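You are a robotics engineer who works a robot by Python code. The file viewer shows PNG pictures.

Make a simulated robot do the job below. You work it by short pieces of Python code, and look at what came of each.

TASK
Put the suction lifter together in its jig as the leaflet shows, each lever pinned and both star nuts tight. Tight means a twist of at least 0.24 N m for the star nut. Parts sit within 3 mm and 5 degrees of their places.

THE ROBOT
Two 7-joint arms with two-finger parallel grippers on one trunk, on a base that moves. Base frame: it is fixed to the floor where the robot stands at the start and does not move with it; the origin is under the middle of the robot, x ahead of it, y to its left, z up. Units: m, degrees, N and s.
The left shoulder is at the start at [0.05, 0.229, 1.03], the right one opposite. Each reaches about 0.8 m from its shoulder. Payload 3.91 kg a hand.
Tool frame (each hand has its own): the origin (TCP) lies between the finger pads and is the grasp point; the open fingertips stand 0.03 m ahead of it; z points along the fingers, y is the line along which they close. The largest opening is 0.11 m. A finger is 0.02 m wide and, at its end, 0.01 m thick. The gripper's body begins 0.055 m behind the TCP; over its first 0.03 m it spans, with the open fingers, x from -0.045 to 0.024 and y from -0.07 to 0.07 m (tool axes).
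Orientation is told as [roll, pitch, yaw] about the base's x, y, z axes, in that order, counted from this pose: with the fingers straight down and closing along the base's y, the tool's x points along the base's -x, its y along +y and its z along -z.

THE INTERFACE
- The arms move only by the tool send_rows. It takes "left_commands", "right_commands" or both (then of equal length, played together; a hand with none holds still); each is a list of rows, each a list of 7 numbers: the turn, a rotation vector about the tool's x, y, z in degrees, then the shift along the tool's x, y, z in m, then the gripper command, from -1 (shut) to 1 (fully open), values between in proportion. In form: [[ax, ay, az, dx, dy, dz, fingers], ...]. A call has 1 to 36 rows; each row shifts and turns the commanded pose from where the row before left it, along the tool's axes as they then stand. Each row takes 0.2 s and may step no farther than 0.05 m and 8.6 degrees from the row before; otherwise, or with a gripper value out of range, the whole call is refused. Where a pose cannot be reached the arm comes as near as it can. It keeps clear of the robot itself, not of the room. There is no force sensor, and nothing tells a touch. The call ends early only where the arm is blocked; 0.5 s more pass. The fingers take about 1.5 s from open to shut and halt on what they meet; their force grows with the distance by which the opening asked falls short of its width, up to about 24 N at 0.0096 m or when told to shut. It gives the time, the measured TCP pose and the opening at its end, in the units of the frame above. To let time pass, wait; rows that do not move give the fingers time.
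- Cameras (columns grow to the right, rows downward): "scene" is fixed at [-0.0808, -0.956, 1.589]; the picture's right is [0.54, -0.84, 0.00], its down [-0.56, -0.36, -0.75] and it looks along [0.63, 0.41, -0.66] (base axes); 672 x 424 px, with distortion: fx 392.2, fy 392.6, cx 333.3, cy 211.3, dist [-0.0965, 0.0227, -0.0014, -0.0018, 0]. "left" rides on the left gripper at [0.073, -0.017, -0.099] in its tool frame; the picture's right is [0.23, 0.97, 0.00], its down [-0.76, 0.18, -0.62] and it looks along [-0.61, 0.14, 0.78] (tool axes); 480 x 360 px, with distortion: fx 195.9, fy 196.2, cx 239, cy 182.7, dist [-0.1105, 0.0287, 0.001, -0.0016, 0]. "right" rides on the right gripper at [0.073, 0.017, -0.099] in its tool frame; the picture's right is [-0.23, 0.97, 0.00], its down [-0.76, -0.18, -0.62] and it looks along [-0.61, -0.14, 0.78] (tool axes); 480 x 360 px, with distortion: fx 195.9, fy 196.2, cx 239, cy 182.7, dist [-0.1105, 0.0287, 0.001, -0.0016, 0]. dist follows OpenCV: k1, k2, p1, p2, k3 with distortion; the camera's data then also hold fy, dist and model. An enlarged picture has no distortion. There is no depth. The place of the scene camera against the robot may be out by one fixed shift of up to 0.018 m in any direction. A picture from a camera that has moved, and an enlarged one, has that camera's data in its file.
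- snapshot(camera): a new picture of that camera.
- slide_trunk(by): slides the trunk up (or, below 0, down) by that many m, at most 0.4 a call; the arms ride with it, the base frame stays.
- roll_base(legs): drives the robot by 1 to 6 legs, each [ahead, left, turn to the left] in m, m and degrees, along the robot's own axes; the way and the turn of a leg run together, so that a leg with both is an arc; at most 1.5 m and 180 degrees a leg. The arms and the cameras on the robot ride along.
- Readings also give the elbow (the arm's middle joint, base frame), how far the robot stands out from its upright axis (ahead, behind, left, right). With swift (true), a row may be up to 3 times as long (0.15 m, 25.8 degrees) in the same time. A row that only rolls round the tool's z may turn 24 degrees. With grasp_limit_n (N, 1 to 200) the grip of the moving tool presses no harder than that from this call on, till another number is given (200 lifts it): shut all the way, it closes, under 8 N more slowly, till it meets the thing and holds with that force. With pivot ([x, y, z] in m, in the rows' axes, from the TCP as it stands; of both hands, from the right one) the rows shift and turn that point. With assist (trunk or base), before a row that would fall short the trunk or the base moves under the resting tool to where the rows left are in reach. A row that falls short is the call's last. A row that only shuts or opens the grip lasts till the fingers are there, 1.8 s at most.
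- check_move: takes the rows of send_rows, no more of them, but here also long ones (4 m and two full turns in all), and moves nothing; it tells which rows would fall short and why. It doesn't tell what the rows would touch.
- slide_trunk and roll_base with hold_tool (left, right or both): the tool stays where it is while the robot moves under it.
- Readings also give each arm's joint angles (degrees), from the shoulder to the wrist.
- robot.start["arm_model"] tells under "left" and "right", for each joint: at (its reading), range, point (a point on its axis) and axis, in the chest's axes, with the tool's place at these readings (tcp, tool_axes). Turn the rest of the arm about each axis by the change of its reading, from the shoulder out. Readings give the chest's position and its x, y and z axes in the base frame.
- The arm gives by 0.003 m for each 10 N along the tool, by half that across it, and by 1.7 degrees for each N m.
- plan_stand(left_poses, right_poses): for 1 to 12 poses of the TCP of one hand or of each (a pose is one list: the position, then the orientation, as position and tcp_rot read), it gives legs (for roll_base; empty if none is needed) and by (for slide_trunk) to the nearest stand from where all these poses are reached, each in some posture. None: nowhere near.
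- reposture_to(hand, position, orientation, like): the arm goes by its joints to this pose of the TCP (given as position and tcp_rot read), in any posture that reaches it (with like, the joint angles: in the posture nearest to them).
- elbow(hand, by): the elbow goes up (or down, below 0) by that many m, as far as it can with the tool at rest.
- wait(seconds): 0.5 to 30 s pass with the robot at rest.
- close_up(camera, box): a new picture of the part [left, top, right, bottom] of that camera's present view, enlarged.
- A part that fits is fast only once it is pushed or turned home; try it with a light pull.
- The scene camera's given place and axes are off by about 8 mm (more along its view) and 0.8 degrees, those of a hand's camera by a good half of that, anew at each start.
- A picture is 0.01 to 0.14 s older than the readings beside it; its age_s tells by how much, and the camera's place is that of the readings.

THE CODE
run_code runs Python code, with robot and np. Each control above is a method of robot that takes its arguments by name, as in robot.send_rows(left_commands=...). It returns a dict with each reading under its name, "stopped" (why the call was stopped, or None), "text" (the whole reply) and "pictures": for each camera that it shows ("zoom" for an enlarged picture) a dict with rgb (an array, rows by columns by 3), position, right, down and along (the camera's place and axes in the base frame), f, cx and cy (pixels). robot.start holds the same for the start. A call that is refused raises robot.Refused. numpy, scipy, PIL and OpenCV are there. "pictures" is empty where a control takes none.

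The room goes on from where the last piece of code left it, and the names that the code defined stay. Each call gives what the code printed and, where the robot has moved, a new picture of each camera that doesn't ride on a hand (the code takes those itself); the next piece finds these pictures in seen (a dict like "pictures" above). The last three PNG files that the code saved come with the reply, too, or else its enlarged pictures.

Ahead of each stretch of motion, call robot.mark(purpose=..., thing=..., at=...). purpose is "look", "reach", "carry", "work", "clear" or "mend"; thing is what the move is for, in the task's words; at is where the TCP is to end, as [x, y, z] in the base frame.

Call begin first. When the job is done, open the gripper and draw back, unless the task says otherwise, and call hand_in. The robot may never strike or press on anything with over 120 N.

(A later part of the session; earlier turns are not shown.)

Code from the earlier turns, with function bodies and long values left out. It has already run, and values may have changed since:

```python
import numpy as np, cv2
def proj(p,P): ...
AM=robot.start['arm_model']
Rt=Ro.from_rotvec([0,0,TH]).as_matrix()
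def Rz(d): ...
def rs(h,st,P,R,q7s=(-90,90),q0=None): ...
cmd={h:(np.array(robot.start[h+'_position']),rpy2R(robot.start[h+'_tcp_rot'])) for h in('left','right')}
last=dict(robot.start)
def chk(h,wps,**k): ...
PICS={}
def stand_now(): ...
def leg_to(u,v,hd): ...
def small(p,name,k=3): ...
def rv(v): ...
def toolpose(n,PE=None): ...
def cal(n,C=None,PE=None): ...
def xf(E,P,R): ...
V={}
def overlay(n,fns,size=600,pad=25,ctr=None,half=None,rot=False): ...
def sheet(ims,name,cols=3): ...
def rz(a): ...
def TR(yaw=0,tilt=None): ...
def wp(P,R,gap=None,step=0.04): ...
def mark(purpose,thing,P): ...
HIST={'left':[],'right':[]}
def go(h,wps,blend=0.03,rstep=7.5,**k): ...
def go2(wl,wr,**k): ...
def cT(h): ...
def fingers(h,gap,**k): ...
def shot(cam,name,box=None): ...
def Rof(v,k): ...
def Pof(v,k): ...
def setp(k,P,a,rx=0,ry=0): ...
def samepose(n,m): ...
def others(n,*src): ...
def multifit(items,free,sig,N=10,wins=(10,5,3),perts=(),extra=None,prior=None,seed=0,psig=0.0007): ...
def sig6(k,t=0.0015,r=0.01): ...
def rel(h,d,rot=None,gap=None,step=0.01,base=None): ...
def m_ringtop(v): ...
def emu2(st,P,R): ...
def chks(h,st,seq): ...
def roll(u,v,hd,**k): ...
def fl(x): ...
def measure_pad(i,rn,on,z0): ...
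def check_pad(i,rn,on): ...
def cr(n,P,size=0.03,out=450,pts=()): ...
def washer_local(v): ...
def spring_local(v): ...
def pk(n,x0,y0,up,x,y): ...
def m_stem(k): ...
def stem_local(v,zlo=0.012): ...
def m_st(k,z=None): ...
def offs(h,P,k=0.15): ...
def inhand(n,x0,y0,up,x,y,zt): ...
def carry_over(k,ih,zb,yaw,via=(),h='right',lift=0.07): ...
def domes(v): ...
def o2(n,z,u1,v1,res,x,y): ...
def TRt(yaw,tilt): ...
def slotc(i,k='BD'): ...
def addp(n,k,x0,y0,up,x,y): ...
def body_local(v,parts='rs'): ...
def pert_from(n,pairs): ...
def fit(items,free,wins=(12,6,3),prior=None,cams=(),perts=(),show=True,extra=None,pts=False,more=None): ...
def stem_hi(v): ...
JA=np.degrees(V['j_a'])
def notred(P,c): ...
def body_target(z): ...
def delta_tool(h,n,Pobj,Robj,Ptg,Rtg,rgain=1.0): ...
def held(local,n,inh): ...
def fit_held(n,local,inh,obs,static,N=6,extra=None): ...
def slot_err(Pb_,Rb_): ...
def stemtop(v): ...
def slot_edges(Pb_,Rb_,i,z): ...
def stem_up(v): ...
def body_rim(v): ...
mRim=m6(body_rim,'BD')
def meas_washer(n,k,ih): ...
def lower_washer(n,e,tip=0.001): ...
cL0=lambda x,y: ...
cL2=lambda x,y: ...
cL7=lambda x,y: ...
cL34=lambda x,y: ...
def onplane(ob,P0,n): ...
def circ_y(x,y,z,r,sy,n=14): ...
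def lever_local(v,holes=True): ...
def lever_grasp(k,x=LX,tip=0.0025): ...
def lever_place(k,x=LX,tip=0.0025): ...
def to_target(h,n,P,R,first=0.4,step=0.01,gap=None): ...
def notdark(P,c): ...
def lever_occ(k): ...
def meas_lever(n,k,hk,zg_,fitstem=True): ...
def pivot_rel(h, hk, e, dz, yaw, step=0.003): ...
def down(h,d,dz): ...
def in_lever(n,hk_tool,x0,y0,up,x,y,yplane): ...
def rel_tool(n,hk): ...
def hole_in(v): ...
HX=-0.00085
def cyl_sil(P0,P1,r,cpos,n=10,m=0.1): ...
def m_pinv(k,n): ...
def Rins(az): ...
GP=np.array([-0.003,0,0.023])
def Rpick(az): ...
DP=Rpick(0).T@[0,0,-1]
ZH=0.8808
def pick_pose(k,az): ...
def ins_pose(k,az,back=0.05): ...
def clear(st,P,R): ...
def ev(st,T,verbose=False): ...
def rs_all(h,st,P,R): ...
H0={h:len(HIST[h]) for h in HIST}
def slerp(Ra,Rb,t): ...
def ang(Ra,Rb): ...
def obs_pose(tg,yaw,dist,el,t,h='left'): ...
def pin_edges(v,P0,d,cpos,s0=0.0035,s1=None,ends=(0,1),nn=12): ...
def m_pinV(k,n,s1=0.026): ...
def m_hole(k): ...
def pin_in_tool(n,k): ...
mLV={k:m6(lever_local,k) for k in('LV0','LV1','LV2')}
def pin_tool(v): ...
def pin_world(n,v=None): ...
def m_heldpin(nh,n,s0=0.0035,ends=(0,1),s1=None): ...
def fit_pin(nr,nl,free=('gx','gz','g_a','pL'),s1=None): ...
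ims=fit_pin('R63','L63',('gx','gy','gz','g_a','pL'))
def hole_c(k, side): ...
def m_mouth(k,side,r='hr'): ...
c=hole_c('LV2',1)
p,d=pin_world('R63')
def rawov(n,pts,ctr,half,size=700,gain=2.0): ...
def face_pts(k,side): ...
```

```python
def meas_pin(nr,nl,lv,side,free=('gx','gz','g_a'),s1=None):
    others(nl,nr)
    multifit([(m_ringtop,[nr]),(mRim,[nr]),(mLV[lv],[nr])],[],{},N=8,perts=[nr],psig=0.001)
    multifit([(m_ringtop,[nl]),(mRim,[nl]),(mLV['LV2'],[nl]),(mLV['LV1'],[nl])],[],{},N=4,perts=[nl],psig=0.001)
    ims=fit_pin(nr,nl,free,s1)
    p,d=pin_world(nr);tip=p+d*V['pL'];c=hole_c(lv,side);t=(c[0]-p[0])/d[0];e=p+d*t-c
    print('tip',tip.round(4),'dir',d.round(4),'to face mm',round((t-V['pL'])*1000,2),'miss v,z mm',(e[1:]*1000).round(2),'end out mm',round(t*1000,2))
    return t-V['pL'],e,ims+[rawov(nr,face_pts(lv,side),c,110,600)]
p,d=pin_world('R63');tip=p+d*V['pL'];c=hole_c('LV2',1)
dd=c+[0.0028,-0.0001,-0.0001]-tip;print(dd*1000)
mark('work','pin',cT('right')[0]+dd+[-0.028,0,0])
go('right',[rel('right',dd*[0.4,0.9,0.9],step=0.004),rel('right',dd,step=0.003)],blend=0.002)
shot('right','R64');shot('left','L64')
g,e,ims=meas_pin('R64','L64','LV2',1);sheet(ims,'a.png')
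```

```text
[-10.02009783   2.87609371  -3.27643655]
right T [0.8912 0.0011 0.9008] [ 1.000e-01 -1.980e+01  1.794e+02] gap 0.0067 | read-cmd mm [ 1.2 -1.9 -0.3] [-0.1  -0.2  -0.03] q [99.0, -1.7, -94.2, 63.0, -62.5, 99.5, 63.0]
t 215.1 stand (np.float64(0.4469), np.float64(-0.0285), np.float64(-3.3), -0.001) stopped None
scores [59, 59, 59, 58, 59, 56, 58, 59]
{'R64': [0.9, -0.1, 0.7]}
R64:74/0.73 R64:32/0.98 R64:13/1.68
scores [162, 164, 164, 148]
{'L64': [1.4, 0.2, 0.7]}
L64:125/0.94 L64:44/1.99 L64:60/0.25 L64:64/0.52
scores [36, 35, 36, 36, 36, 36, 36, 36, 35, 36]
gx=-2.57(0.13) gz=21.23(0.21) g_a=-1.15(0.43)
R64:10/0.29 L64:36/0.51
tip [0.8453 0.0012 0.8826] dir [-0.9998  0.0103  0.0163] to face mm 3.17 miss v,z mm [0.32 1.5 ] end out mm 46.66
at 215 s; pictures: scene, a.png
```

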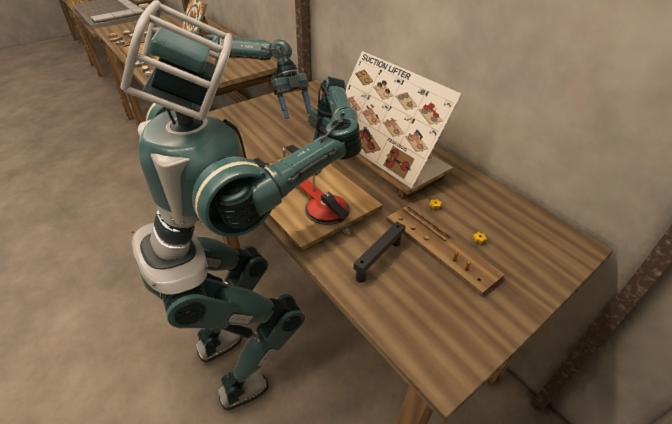

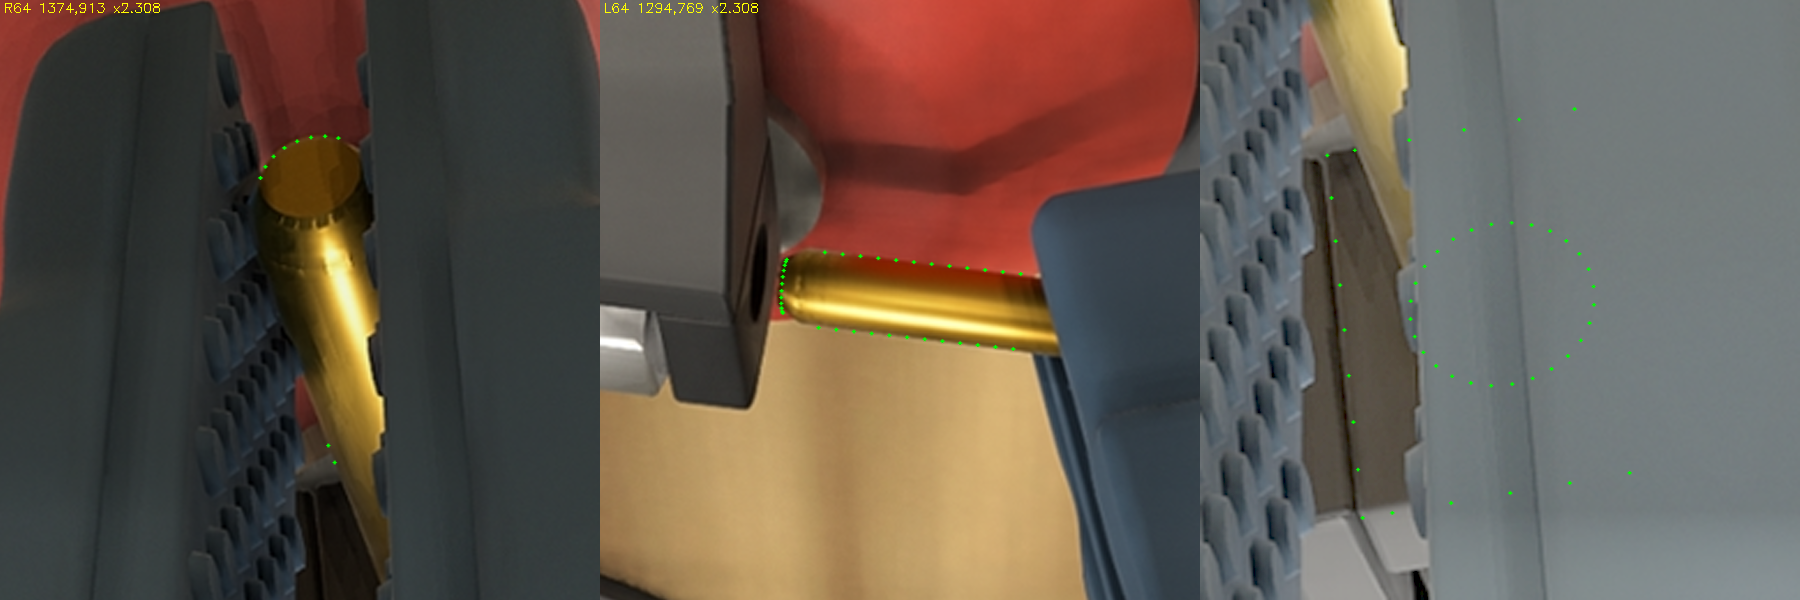

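```python
V['g_a']=0.0
ims=fit_pin('R64','L64',('gx','gz'))
p,d=pin_world('R64');c=hole_c('LV2',1);t=(c[0]-p[0])/d[0];print((p+d*t-c)*1000,t*1000)
def pin_pts(n,nc):
    p,d=pin_world(n);return pin_edges(V,p,d,cal(nc)['position'],s0=0.018,ends=(),nn=10)[0]
sheet([rawov('L64',np.r_[pin_pts('R64','L64'),m_mouth('LV2',1)(V)[0][::2]],c+[0.012,0,0],90,900,1.5)],'a.png')
```

```text
scores [34, 34, 33, 34, 21, 33, 34, 33, 34, 34]
gx=-2.20(0.13) gz=20.64(0.12)
R64:10/0.48 L64:36/0.16
[0.         0.32231618 1.13269658] 47.20579177385264
at 215 s; pictures: a.png
```

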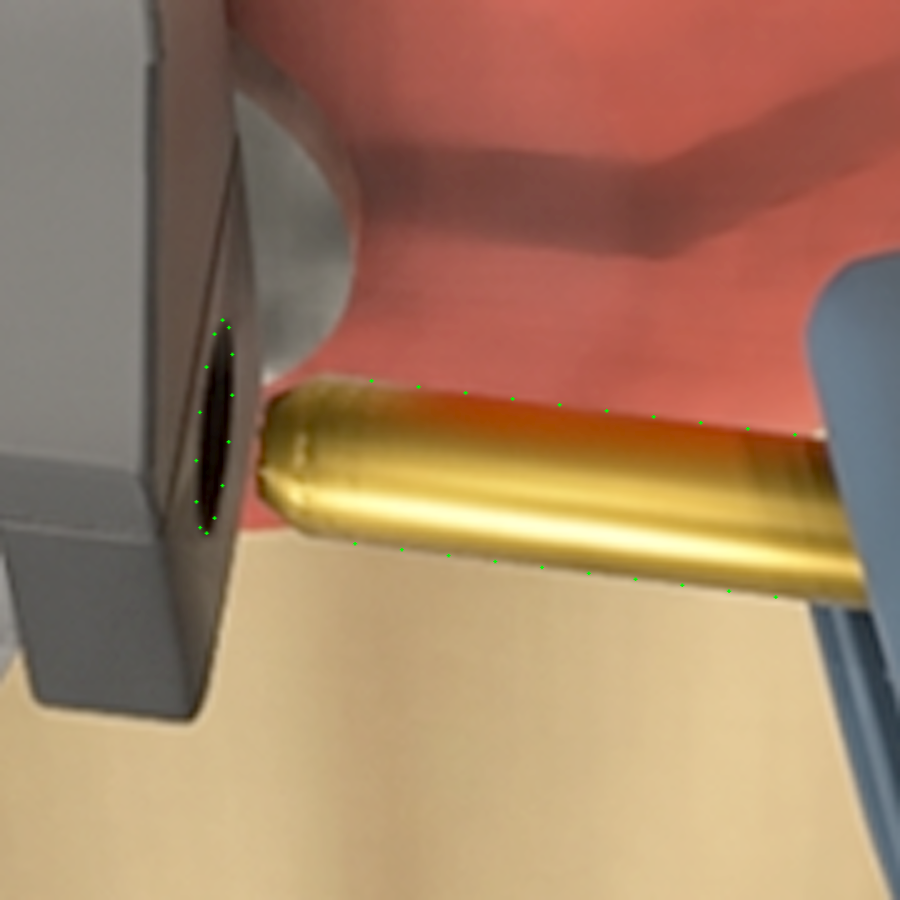

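```python
w=np.array([-1,0.008,0])
go('right',[rel('right',w*0.0025+[0,-0.0002,-0.0011],step=0.002),rel('right',w*0.0105+[0,-0.0002,-0.0011],step=0.003)],blend=0.001)
shot('right','R65');shot('left','L65')
g,e,ims=meas_pin('R65','L65','LV2',1,free=('gx','gz'),s1=0.034);sheet(ims,'a.png')
```

```text
right T [0.8804 0.001  0.9011] [  0.  -19.8 179.4] gap 0.0067 | read-cmd mm [ 0.9 -1.9  1.1] [-0.   -0.2  -0.06] q [99.1, -0.4, -94.0, 66.7, -62.2, 98.5, 65.3]
t 216.4 stand (np.float64(0.4469), np.float64(-0.0285), np.float64(-3.3), -0.001) stopped None
scores [56, 57, 57, 68, 58, 57, 56, 56]
{'R65': [1.2, 0.1, -0.2]}
R65:75/0.76 R65:31/0.48 R65:14/2.81
scores [155, 155, 155, 154]
{'L65': [1.4, 0.3, 0.7]}
L65:119/0.98 L65:35/2.08 L65:60/0.26 L65:66/0.53
scores [29, 29, 29, 29, 29, 29, 29, 29, 29, 29]
gx=-2.06(0.13) gz=20.50(0.14)
R65:10/0.19 L65:24/0.16
tip [0.8357 0.0011 0.8817] dir [-0.9999  0.0115 -0.0055] to face mm -6.42 miss v,z mm [0.13 0.6 ] end out mm 37.06
at 216 s; pictures: scene, a.png
```

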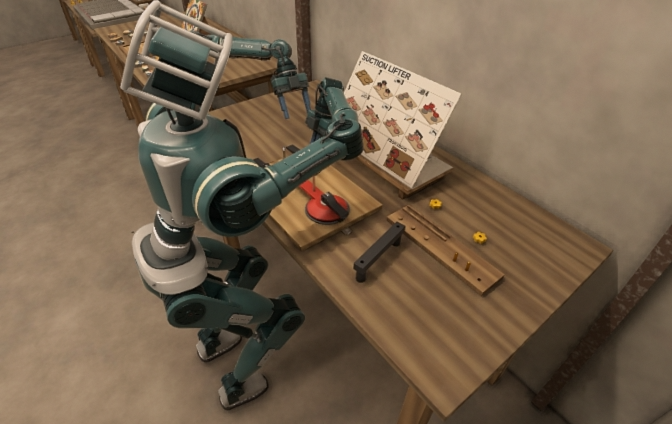

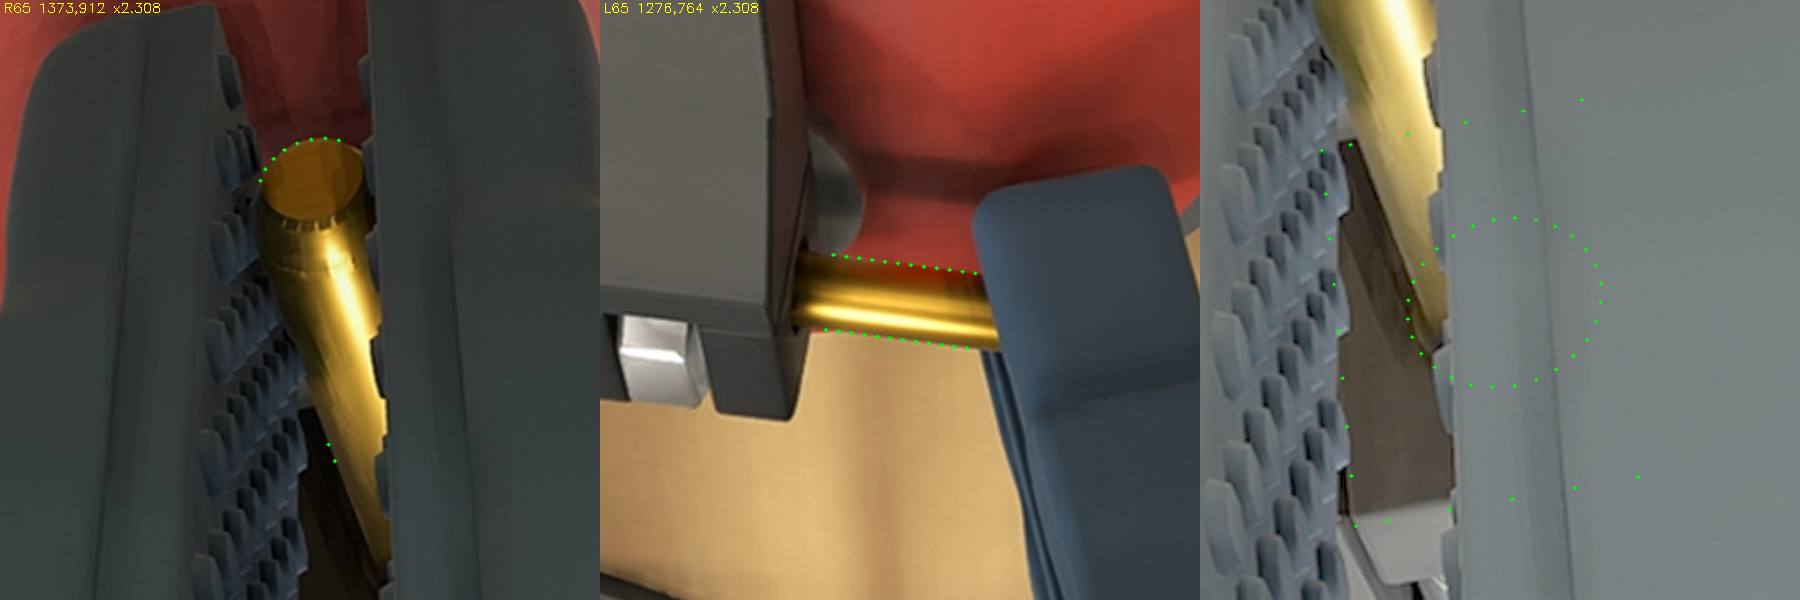

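```python
go('right',[rel('right',w*0.001+[0,0,-0.0008],step=0.002),rel('right',w*0.011+[0,0,-0.0009],step=0.003)],blend=0.001)
shot('right','R66');shot('left','L66')
g,e,ims=meas_pin('R66','L66','LV2',1,free=('gx','gz'),s1=0.025);sheet(ims,'a.png')
sheet([cr('L65',hole_c('LV2',1),0.03,600),cr('L66',hole_c('LV2',1),0.03,600)],'b.png')
```

```text
right T [ 8.685e-01 -5.000e-04  8.997e-01] [ 1.000e-01 -1.980e+01  1.795e+02] gap 0.0067 | read-cmd mm [ 0.  -3.5  0.6] [-0.1  -0.2   0.07] q [99.1, 0.7, -93.8, 70.3, -61.9, 97.5, 67.4]
t 217.9 stand (np.float64(0.4469), np.float64(-0.0284), np.float64(-3.3), -0.001) stopped None
scores [53, 52, 54, 71, 42, 39, 39, 71]
{'R66': [1.5, 0.9, 0.3]}
R66:73/0.51 R66:32/0.30 R66:13/2.62
scores [109, 108, 107, 110]
{'L66': [1.7, 0.8, 0.5]}
L66:117/1.12 L66:40/1.36 L66:59/1.85 L66:64/1.39
scores [22, 22, 22, 22, 22, 22, 22, 16, 16, 22]
gx=-1.92(0.14) gz=20.32(0.18)
R66:9/0.25 L66:24/0.57
tip [0.8241 0.001  0.8806] dir [-1.      0.0093 -0.003 ] to face mm -18.0 miss v,z mm [-0.04 -0.4 ] end out mm 25.48
at 218 s; pictures: scene, a.png, b.png
```

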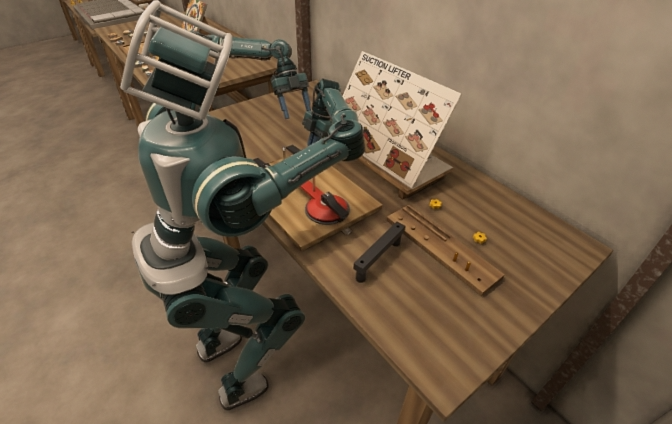

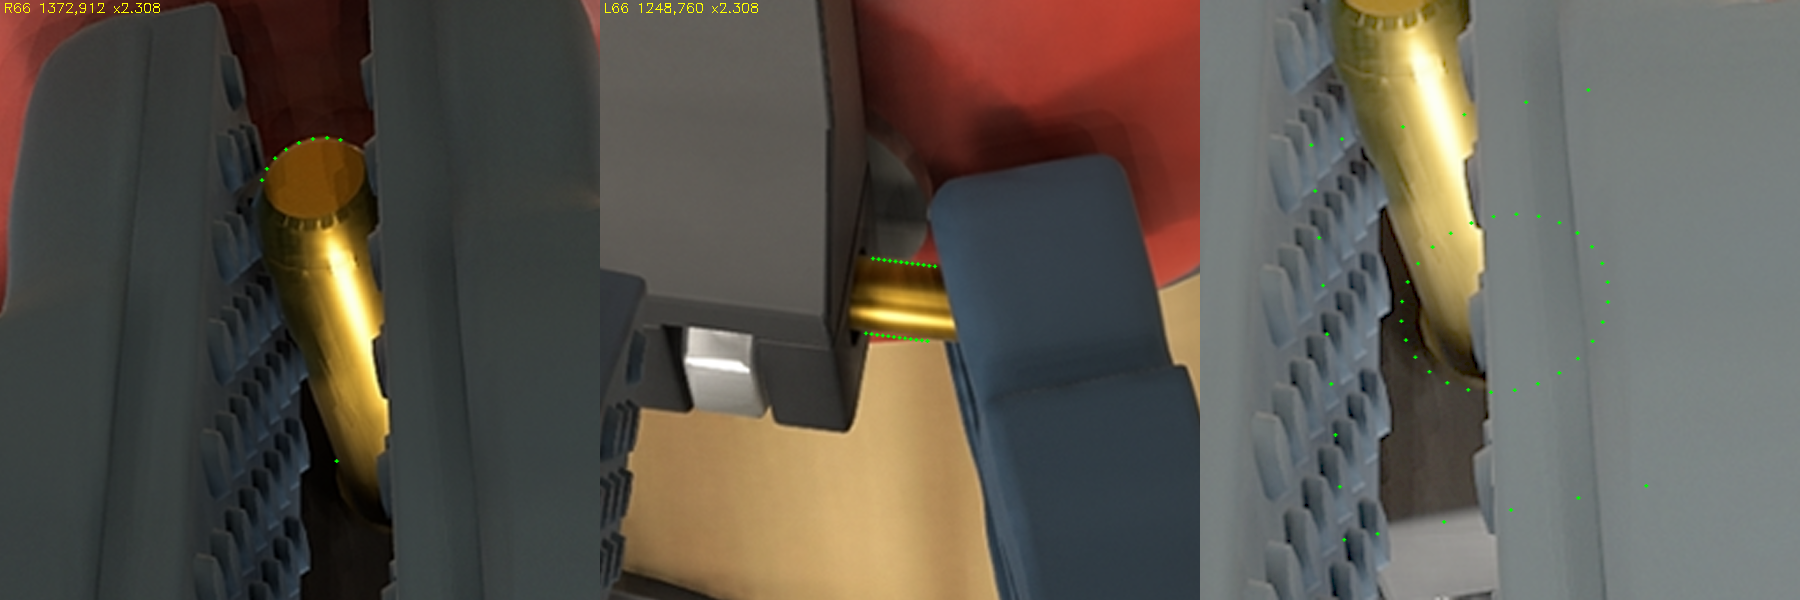

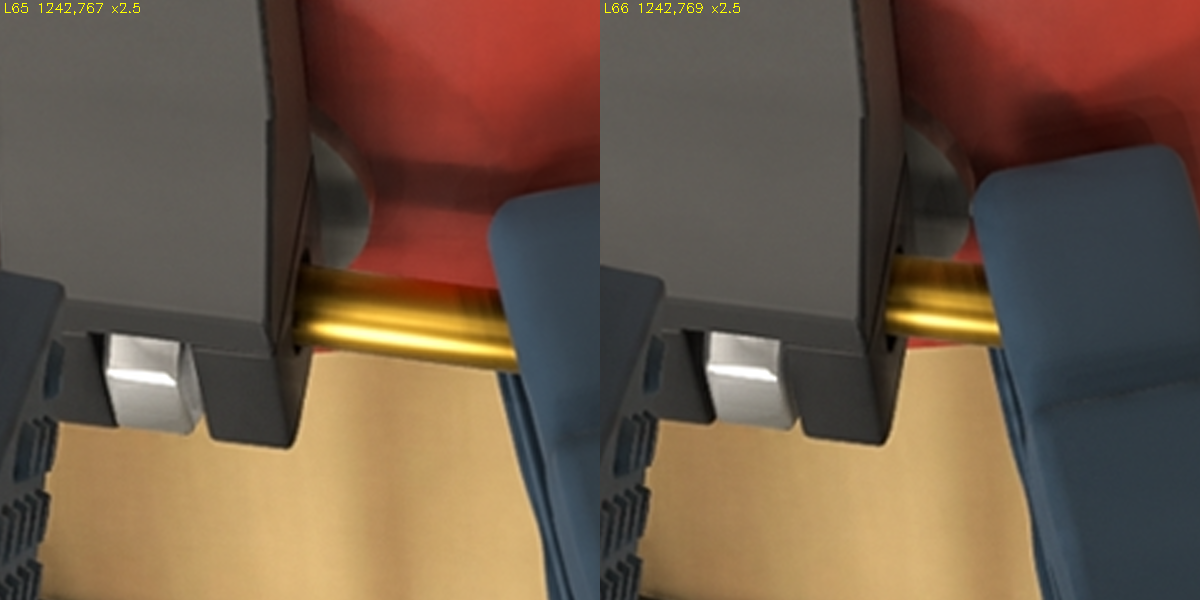

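```python
go('right',[rel('right',w*0.0052+[0,0,0.0002],step=0.003)])
shot('left','L67',box=[170,110,300,190])
fingers('right',0.016)
go('right',[rel('right',-w*0.0235+[0,0,0.0005],step=0.008)])
shot('right','R68');shot('left','L68')
for n in('L68',):
    others(n,'R68');multifit([(m_ringtop,[n]),(mRim,[n]),(mLV['LV1'],[n])],[],{},N=8,perts=[n],psig=0.001)
samepose('L67','L68')
multifit([(m_ringtop,['R68']),(mRim,['R68'])],[],{},N=8,perts=['R68'],psig=0.001)
c=hole_c('LV2',1)
sheet([cr('L67',c+[0.008,0,0],0.035,600),cr('L68',c+[0.008,0,0],0.035,600),cr('R68',c+[0.01,0,0],0.025,600)],'a.png')
```

```text
right T [0.8645 0.     0.8995] [  0.2 -19.8 179.5] gap 0.0067 | read-cmd mm [ 1.2 -3.   0.2] [-0.19 -0.2   0.11] q [99.2, 1.1, -93.7, 71.8, -61.8, 97.1, 68.5]
t 218.6 stand (np.float64(0.4469), np.float64(-0.0285), np.float64(-3.3), -0.001) stopped None
right T [8.642e-01 1.000e-04 8.996e-01] [  0.2 -19.8 179. ] gap 0.0157 | read-cmd mm [ 0.9 -2.9  0.3] [-0.19 -0.2  -0.39] q [99.3, 1.2, -93.7, 71.9, -61.7, 97.0, 69.0]
t 219.3 stand (np.float64(0.4469), np.float64(-0.0285), np.float64(-3.3), -0.001) stopped None
right T [8.865e-01 4.000e-04 9.005e-01] [  0.2 -19.8 179. ] gap 0.0157 | read-cmd mm [-0.3 -2.4  0.7] [-0.19 -0.2  -0.39] q [98.9, -1.1, -94.1, 64.5, -62.4, 99.0, 64.3]
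t 220.4 stand (np.float64(0.4469), np.float64(-0.0285), np.float64(-3.3), -0.001) stopped None
scores [91, 109, 109, 91, 108, 106, 93, 92]
{'L68': [1.2, 0.1, 0.6]}
L68:122/1.12 L68:37/1.82 L68:62/0.52
scores [51, 51, 52, 56, 47, 47, 50, 54]
{'R68': [0.3, 0.0, -0.3]}
R68:73/0.79 R68:28/0.66
at 220 s; pictures: scene, a.png
```

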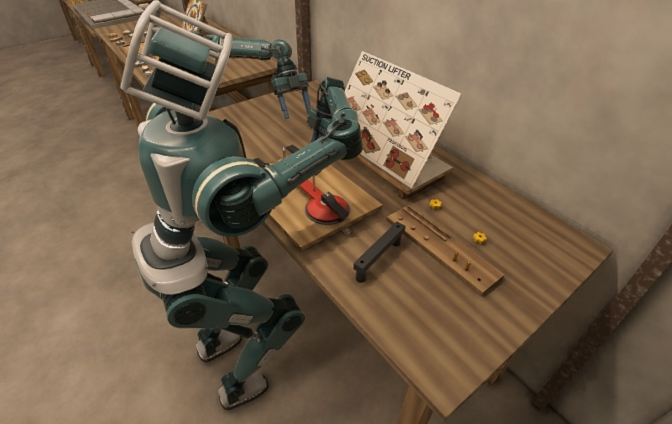

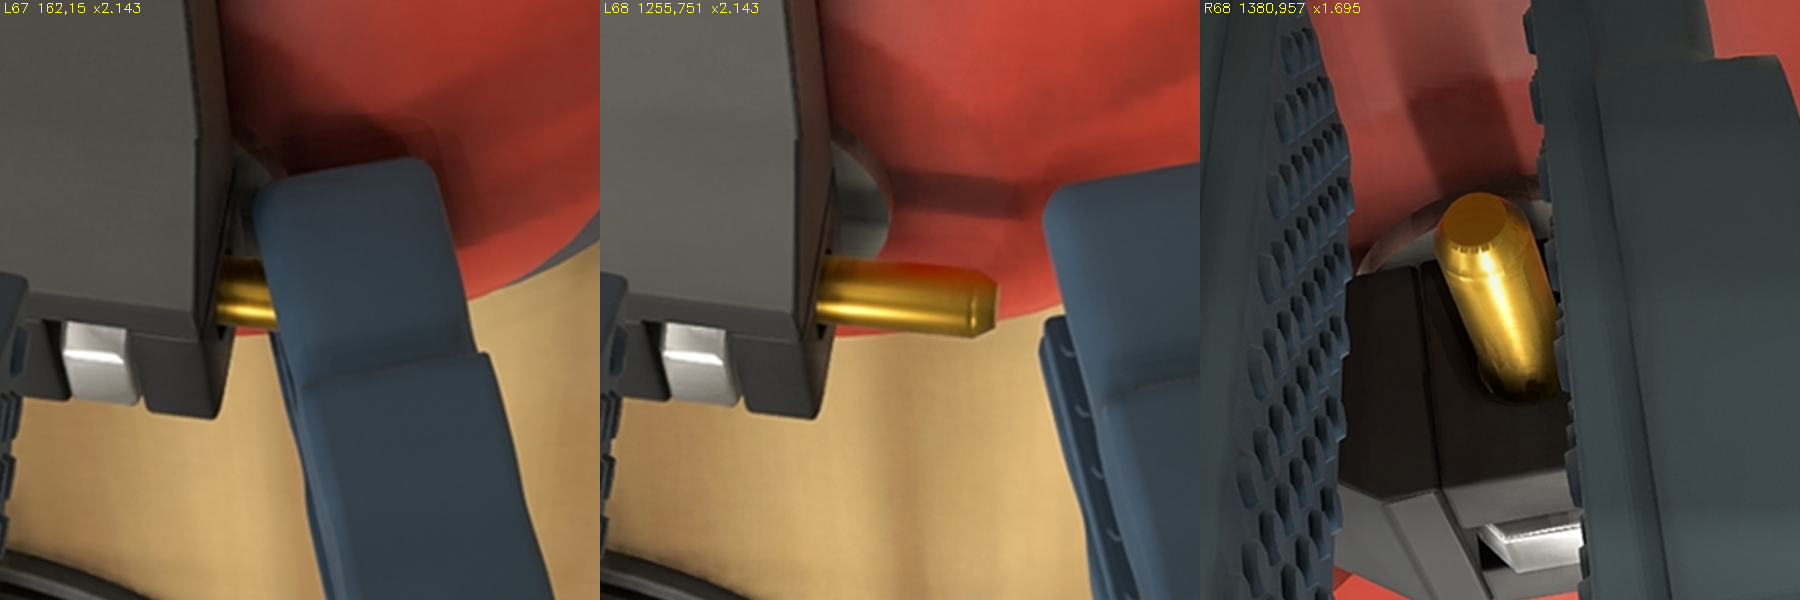

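```python
def m_freepin(k,n,side,s1=0.008,ends=(0,)):
    cp=cal(n)['position']
    def f(v):
        d=-side*np.array([np.cos(v[k+'_a']),np.sin(v[k+'_a']),v[k+'_ry']]);return pin_edges(v,Pof(v,k),d/np.linalg.norm(d),cp,s1=s1,ends=ends,nn=8)
    return f
setp('Q2',[0.8615,0.0006,0.8806],np.radians(JA))
multifit([(m_freepin('Q2',n,1,0.017),[n]) for n in('L68','R68')],['Q2_u','Q2_v','Q2_z'],sig6('Q2',0.0007),N=8,wins=(12,6,3))
fingers('right',0)
go('right',[rel('right',w*0.005,step=0.005),rel('right',w*0.015,step=0.003)],blend=0.001)
shot('left','L69',box=[170,110,300,190]);samepose('L69','L68')
sheet([cr('L68',c+[0.0,0,0],0.035,700),cr('L69',c+[0.0,0,0],0.035,700)],'a.png')
```

```text
scores [30, 30, 30, 30, 30, 30, 30, 30]
Q2_u=860.90(0.13) Q2_v=0.89(0.08) Q2_z=878.93(0.11)
L68:23/0.48 R68:16/0.27
right T [8.865e-01 4.000e-04 9.004e-01] [  0.2 -19.8 179. ] gap 0.0 | read-cmd mm [-0.3 -2.4  0.6] [-0.19 -0.2  -0.39] q [98.9, -1.1, -94.1, 64.5, -62.4, 99.0, 64.2]
t 220.9 stand (np.float64(0.4469), np.float64(-0.0285), np.float64(-3.3), -0.001) stopped None
right T [8.712e-01 6.000e-04 9.000e-01] [  0.2 -19.8 179. ] gap 0.0 | read-cmd mm [-0.6 -2.3  0.2] [-0.19 -0.2  -0.39] q [100.1, 0.4, -95.1, 69.3, -60.6, 97.0, 66.9]
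t 222.3 stand (np.float64(0.4469), np.float64(-0.0285), np.float64(-3.3), -0.0029) stopped None
at 222 s; pictures: scene, a.png
```

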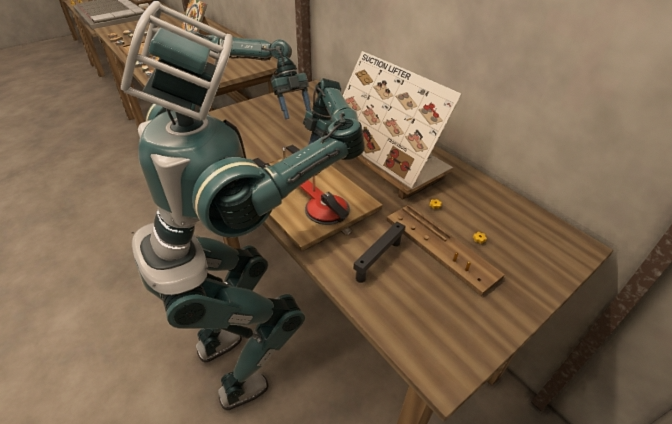

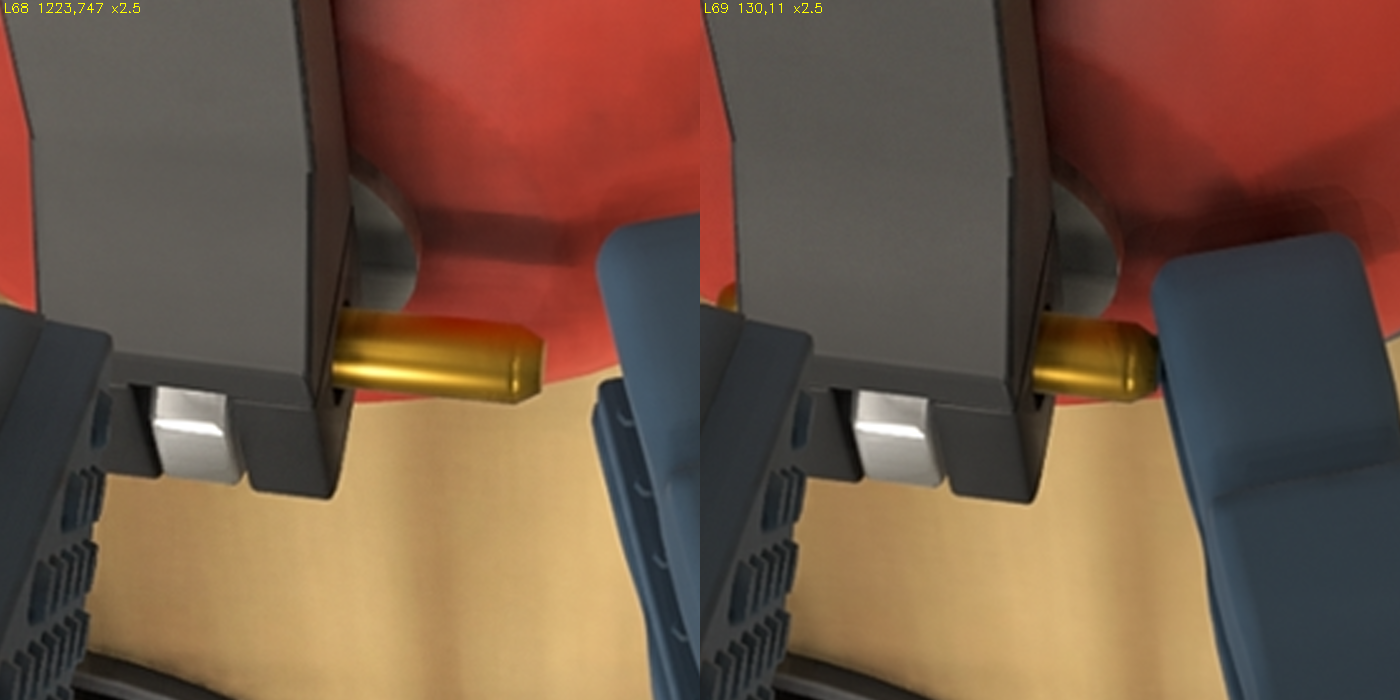

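```python
go('right',[rel('right',w*0.0023,step=0.0012)])
shot('left','L70');shot('right','R70');n='L70';others(n,'R70')
multifit([(m_ringtop,[n]),(mRim,[n]),(mLV['LV1'],[n])],[],{},N=8,perts=[n],psig=0.001)
def ruler(n,k,size=0.035,out=900):
    u=V[k+'_u'];pts=[[u+x,V[k+'_v'],0.8808+z] for x in(-0.0215,0,0.0215) for z in np.linspace(-0.008,0.008,9)]
    return cr(n,[u,V[k+'_v'],0.8808],size,out,pts)
sheet([ruler(n,'P2')],'a.png')
```

```text
right T [0.8683 0.002  0.8997] [  0.2 -19.8 179. ] gap 0.0 | read-cmd mm [-1.2 -0.9 -0.1] [-0.19 -0.2  -0.39] q [100.2, 0.5, -95.0, 70.0, -60.6, 96.8, 67.3]
t 223.0 stand (np.float64(0.4469), np.float64(-0.0285), np.float64(-3.3), -0.0028) stopped None
scores [95, 107, 107, 95, 107, 103, 94, 95]
{'L70': [1.1, 0.1, 0.6]}
L70:115/1.02 L70:29/1.85 L70:63/0.48
at 223 s; pictures: scene, a.png
```

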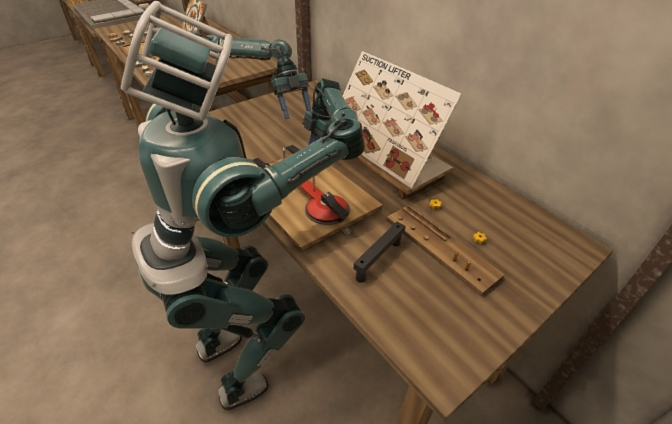

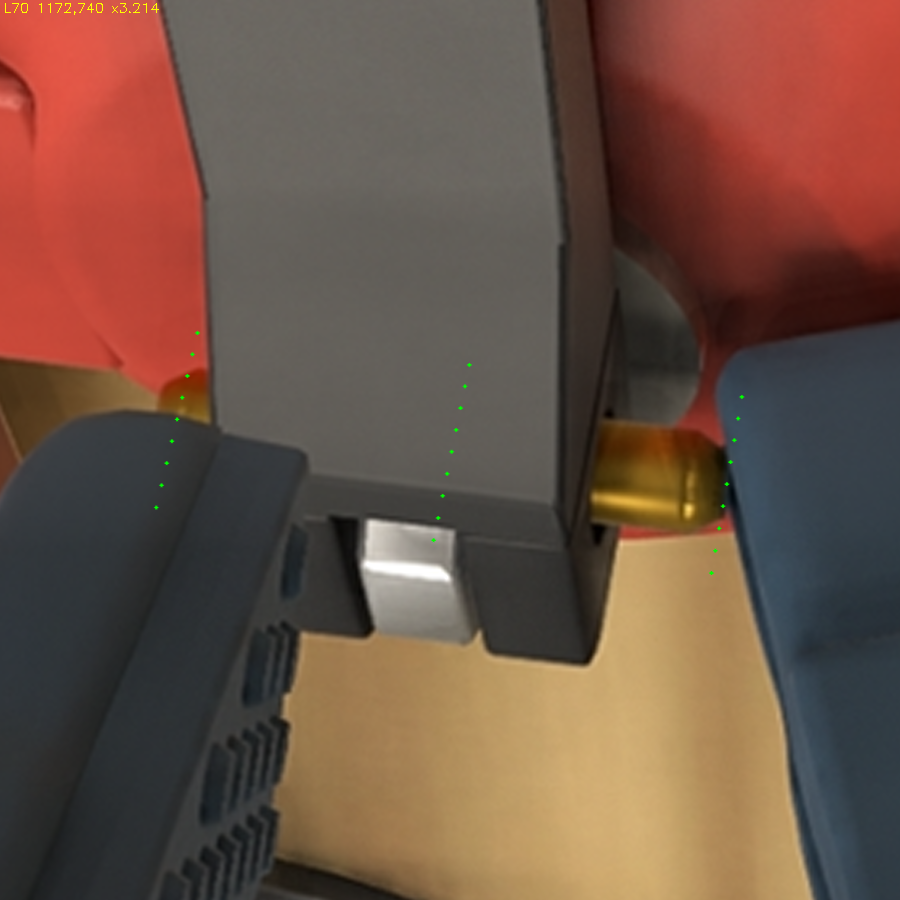

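```python
V['pL']=0.044
def S(P,R): return (*P,R)
def pin_seq(k,az,stem):
    P,R=pick_pose(k,az);w=Rz(az)@[1,0,0];Pi,Ri=ins_pose(stem,JA,0.06);Pe,_=ins_pose(stem,JA,0.022)
    return [S([0.78,-0.45,1.0],TRt(-140,-30)),S(P-0.04*w+[0,0,0.06],R),S(P,R),S(P+[0,0,0.06],R),S([0.76,-0.45,1.0],TRt(-90,-20)),S([Pi[0]+0.01,Pi[1]-0.12,0.98],TRt(-25,12)),S(Pi+[0,0,0.03],Ri),S(Pi,Ri),S(Pe,Ri),S(Pi+[0,0,0.06],Ri),S([0.72,-0.33,1.0],TRt(-70,0))]
for st in [(0.30,-0.22,10,0),(0.31,-0.25,15,0),(0.32,-0.27,20,0),(0.33,-0.29,20,0),(0.30,-0.26,10,0)]:
    for az in (35,50):
        pre=[S([0.72,-0.2,1.0],TRt(-170,10))]
        print(st,az,chks('right',st,pre+pin_seq('N2',az,'P1'))[:140],'|',chks('right',st,pre+pin_seq('N1',az,'P0'))[:140])
```

```text
(0.3, -0.22, 10, 0) 35 every row is in reach | every row is in reach
(0.3, -0.22, 10, 0) 50 every row is in reach | every row is in reach
(0.31, -0.25, 15, 0) 35 right hand would fall short: row 10 (row 10: the arm would meet the other arm; short by 0.007 m and 0.0 degrees; another posture of the arm  | every row is in reach
(0.31, -0.25, 15, 0) 50 right hand would fall short: row 10 (row 10: the arm would meet the other arm; short by 0.006 m and 0.0 degrees; another posture of the arm  | every row is in reach
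(0.32, -0.27, 20, 0) 35 right hand would fall short: row 10 (row 10: the arm would meet the other arm; short by 0.012 m and 0.0 degrees; another posture of the arm  | every row is in reach
(0.32, -0.27, 20, 0) 50 right hand would fall short: row 10 (row 10: the arm would meet the other arm; short by 0.009 m and 0.0 degrees; another posture of the arm  | every row is in reach
(0.33, -0.29, 20, 0) 35 right hand would fall short: row 10 (row 10: the arm would meet the other arm; short by 0.022 m and 0.0 degrees; another posture of the arm  | every row is in reach
(0.33, -0.29, 20, 0) 50 right hand would fall short: row 10 (row 10: the arm would meet the other arm; short by 0.023 m and 0.0 degrees; another posture of the arm  | every row is in reach
(0.3, -0.26, 10, 0) 35 right hand would fall short: row 8, 9, 10, 11 (row 8: joint 2 at its end (1 is at the shoulder); short by 0.005 m and 1.0 degrees; another p | every row is in reach
(0.3, -0.26, 10, 0) 50 right hand would fall short: row 8, 9, 10 (row 8: joint 2 at its end (1 is at the shoulder); short by 0.004 m and 1.0 degrees; another postu | every row is in reach
at 223 s; pictures: scene
```

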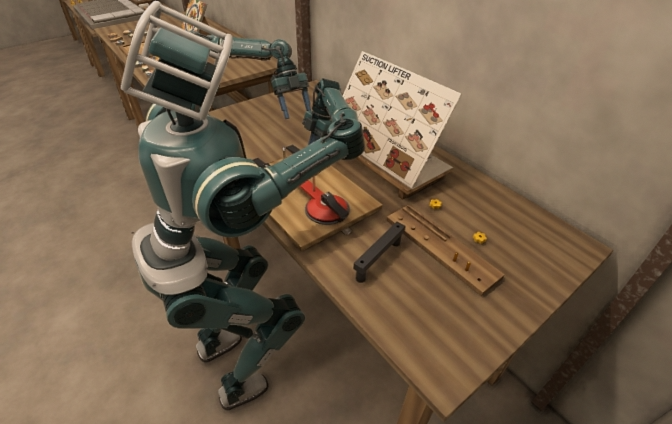

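```python
print(np.array(AM['right']['range']).round(0).tolist())
tests={'pkN2':pick_pose('N2',50),'pkN1':pick_pose('N1',50),'P1h':ins_pose('P1',JA,0.06),'P1e':ins_pose('P1',JA,0.022),'P0h':ins_pose('P0',JA,0.06),
 'hpick':(np.array([0.7586,-0.4505,0.885]),TR(-167)),'hplace':(np.array([0.761,-0.079,0.93]),TR(-90.6)),'n1':(np.array([1.04,-0.3958,0.853]),TR(-150)),'n2':(np.array([1.0284,-0.569,0.853]),TR(-150)),
 'sF':(np.array([0.7617,0.001,0.96]),TR(-90)),'sFup':(np.array([0.7617,0.001,1.0]),TR(-90)),'sN':(np.array([0.76,-0.159,0.96]),TR(-90))}
for st in [(0.30,-0.22,10,0),(0.32,-0.25,15,0),(0.33,-0.29,20,0),(0.33,-0.27,17,0),(0.335,-0.27,22,0),(0.345,-0.29,20,0)]:
    o=[]
    for k,(P,R) in tests.items():
        q,e,m,E=rs('right',st,Rt@P,Rt@R);o.append('%s %s%d'%(k,'X%.0f/'%(e*1000) if e>1e-4 else '',m))
    print(st,' '.join(o),'clear',round(clear(st,*tests['P1h']),3),round(clear(st,*tests['P0h']),3))
```

```text
[[-66.0, 170.0], [-23.0, 147.0], [-147.0, 147.0], [2.0, 144.0], [-164.0, 164.0], [-115.0, 115.0], [-172.0, 172.0]]
(0.3, -0.22, 10, 0) pkN2 62 pkN1 62 P1h 5 P1e 7 P0h 20 hpick 24 hplace 22 n1 X39/17 n2 X38/0 sF 3 sFup 0 sN 29 clear 0.069 0.102
(0.32, -0.25, 15, 0) pkN2 50 pkN1 50 P1h 4 P1e 6 P0h 17 hpick 22 hplace 25 n1 X4/1 n2 9 sF 6 sFup 4 sN 29 clear 0.073 0.086
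(0.33, -0.29, 20, 0) pkN2 41 pkN1 41 P1h 2 P1e 4 P0h 19 hpick 17 hplace 24 n1 26 n2 26 sF 4 sFup 1 sN 29 clear 0.094 0.083
(0.33, -0.27, 17, 0) pkN2 45 pkN1 46 P1h 2 P1e 4 P0h 18 hpick 19 hplace 24 n1 25 n2 26 sF 5 sFup 2 sN 30 clear 0.076 0.079
(0.335, -0.27, 22, 0) pkN2 37 pkN1 37 P1h 7 P1e 10 P0h 13 hpick 14 hplace 30 n1 27 n2 26 sF 13 sFup 12 sN 30 clear 0.09 0.074
(0.345, -0.29, 20, 0) pkN2 38 pkN1 38 P1h 0 P1e 3 P0h 17 hpick 13 hplace 24 n1 27 n2 26 sF 5 sFup 3 sN 30 clear 0.08 0.069
at 223 s; pictures: none, as the robot has not moved
```

```python
for st in [(0.335,-0.26,22,0),(0.335,-0.26,24,0),(0.33,-0.255,22,0),(0.34,-0.255,25,0)]:
    o=[]
    for k,(P,R) in tests.items():
        q,e,m,E=rs('right',st,Rt@P,Rt@R);o.append('%s %s%d'%(k,'X%.0f/'%(e*1000) if e>1e-4 else '',m))
    print(st,' '.join(o),'clear',round(clear(st,*tests['P1h']),3),round(clear(st,*tests['P0h']),3))
st=(0.335,-0.26,23,0)
for az in (50,60):
    pre=[S([0.72,-0.2,1.0],TRt(-170,10))]
    print(az,chks('right',st,pre+pin_seq('N2',az,'P1'))[:140],'|',chks('right',st,pre+pin_seq('N1',az,'P0'))[:140])
for tg in ([0.68,0.002,0.88],[0.745,-0.223,0.88]):
    for yaw in (270,280,290):
        P,R=obs_pose(tg,yaw,0.285,58,38);q,e,m,E=rs('left',st,Rt@P,Rt@R,q0=last['left_joint angles']);print(P.round(3),yaw,q.round(0),round(e,4),round(m),E.round(2))
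# where the hands ride to
for h in cmd:
    s0=stand_now();P=cT(h)[0];print(h,(Rz(st[2]-s0[2])@(P-[s0[0],s0[1],0])+[st[0],st[1],0]).round(3))
print(leg_to(*st[:3]))
```

```text
(0.335, -0.26, 22, 0) pkN2 37 pkN1 37 P1h 8 P1e 11 P0h 11 hpick 14 hplace 30 n1 27 n2 26 sF 16 sFup 14 sN 29 clear 0.087 0.073
(0.335, -0.26, 24, 0) pkN2 34 pkN1 34 P1h 10 P1e 13 P0h 10 hpick 12 hplace 31 n1 27 n2 26 sF 19 sFup 17 sN 29 clear 0.095 0.072
(0.33, -0.255, 22, 0) pkN2 38 pkN1 38 P1h 9 P1e 12 P0h 11 hpick 15 hplace 30 n1 27 n2 26 sF 17 sFup 15 sN 29 clear 0.091 0.077
(0.34, -0.255, 25, 0) pkN2 31 pkN1 31 P1h 11 P1e 15 P0h 8 hpick 11 hplace 31 n1 27 n2 25 sF 22 sFup 20 sN 29 clear 0.093 0.067
50 every row is in reach | every row is in reach
60 every row is in reach | every row is in reach
[0.697 0.125 0.998] 270 [ 111.   48. -102.   77.  -39.   92.   99.] 0.0 23 [0.4  0.25 1.11]
[0.675 0.126 0.998] 280 [110.  56. -97.  87. -43.  87. 111.] 0.0 28 [0.36 0.27 1.09]
[0.654 0.124 0.998] 290 [109.  63. -93.  97. -48.  81. 123.] 0.0 34 [0.32 0.28 1.08]
[ 0.762 -0.1    0.998] 270 [109.  23. -96.  82. -42.  73. 121.] 0.0 42 [0.51 0.17 1.12]
[ 0.74  -0.099  0.998] 280 [113.  29. -99.  94. -44.  63. 134.] 0.0 38 [0.48 0.19 1.14]
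[ 0.719 -0.101  0.998] 290 [ 123.   32. -109.  104.  -42.   51.  144.] 0.0 28 [0.45 0.2  1.17]
left [0.664 0.071 0.986]
right [ 0.7   -0.045  0.9  ]
[-0.15121211157052897, -0.2107567708630533, 26.3]
at 223 s; pictures: scene
```

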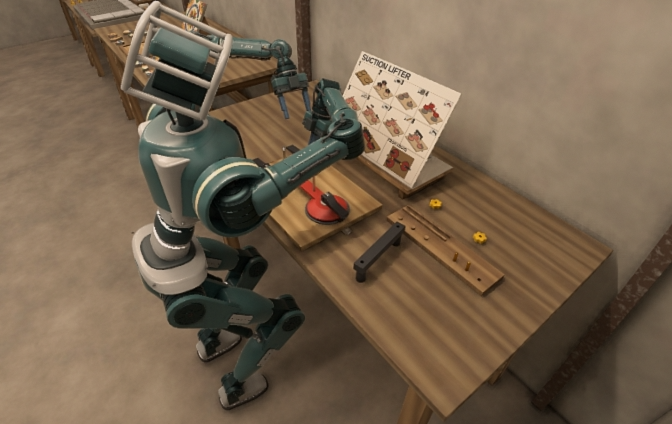

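```python
ST4=(0.335,-0.26,23,0);s0=stand_now()
Po,Ro_=obs_pose([0.68,0.002,0.88],280,0.285,58,38)
Rb=Rz(s0[2]-ST4[2]);Pp=Rb@(Po-[ST4[0],ST4[1],0])+[s0[0],s0[1],0];Rp=Rb@Ro_
Pc,Rc=cT('right')
wr=[wp(Pc+[0.008,0,0.002],Rc,0.0,0.008),wp(Pc+[0.012,-0.03,0.07],Rc,0.01,0.03),wp([0.87,-0.28,1.0],TRt(-160,-10),0.02)]
wr[0]=(wr[0][0],wr[0][1],-1.0,0.008)
wl=[wp(Pp,Rp,0.09,0.012)]
print(Pp,chk('right',wr)[:100],chk('left',wl)[:100])
mark('clear','pin',[0.87,-0.28,1.0])
go2(wl,wr)
shot('left','L71');n='L71'
multifit([(m_ringtop,[n]),(mRim,[n]),(mLV['LV1'],[n])],[],{},N=8,perts=[n],psig=0.001)
sheet([ruler(n,'P2',0.035,800)],'a.png')
```

```text
[0.92307926 0.16705179 0.99845712] every row is in reach every row is in reach
left T [0.9212 0.1664 1.    ] [   0.2  -37.9 -105.9] gap 0.0903 | read-cmd mm [-1.9 -0.6  1.5] [ 0.05 -0.18  0.52] q [125.6, 54.1, -118.9, 88.4, -33.6, 80.9, 104.5]
right T [ 0.8696 -0.2822  1.0001] [ 1.000e-01  1.030e+01 -1.602e+02] gap 0.02 | read-cmd mm [-0.4 -2.2  0.1] [ 0.01 -0.32 -0.22] q [111.5, 54.5, -86.5, 108.9, -76.8, 97.0, 33.1]
t 225.5 stand (np.float64(0.447), np.float64(-0.0284), np.float64(-3.3), -0.0025) stopped None
scores [154, 154, 154, 154, 154, 155, 155, 154]
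{'L71': [0.8, 0.9, -0.2]}
L71:151/0.62 L71:57/0.90 L71:66/1.12
at 225 s; pictures: scene, a.png
```

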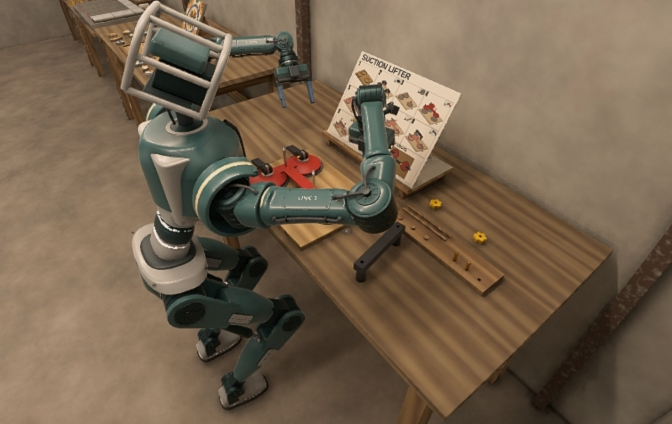

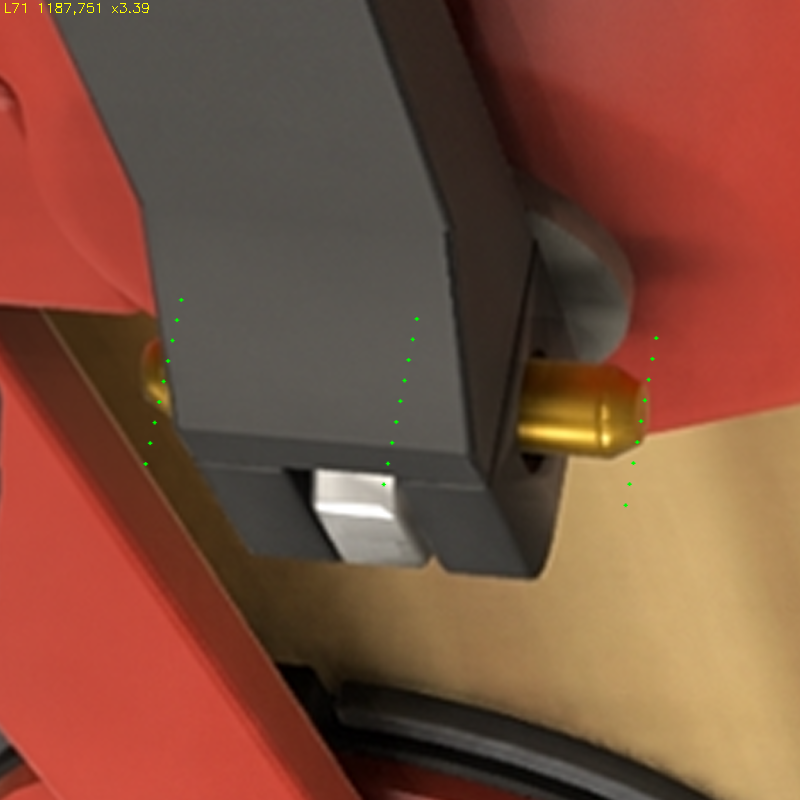

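```python
mark('reach','pin',pick_pose('N2',55)[0])
r=roll(*ST4[:3])
for h in cmd: H0[h]=len(HIST[h])
shot('left','L72');shot('right','R72');small(PICS['L72'],'a.png');small(PICS['R72'],'b.png')
```

```text
left T [0.6733 0.1221 1.0004] [  0.1 -37.9 -79.6] gap 0.0903 | read-cmd mm [-0.9 -1.2  1.9] [ 0.11 -0.06  0.48] q [125.6, 54.1, -118.9, 88.4, -33.7, 80.9, 104.5]
right T [ 0.8247 -0.3035  1.0009] [   0.    10.2 -133.9] gap 0.02 | read-cmd mm [ 0.2 -2.4  0.9] [ 0.14 -0.14 -0.18] q [111.4, 54.5, -86.5, 108.8, -76.6, 97.0, 33.0]
t 228.1 stand (np.float64(0.3361), np.float64(-0.269), np.float64(22.9), -0.0015) stopped None
at 228 s; pictures: scene, a.png, b.png
```

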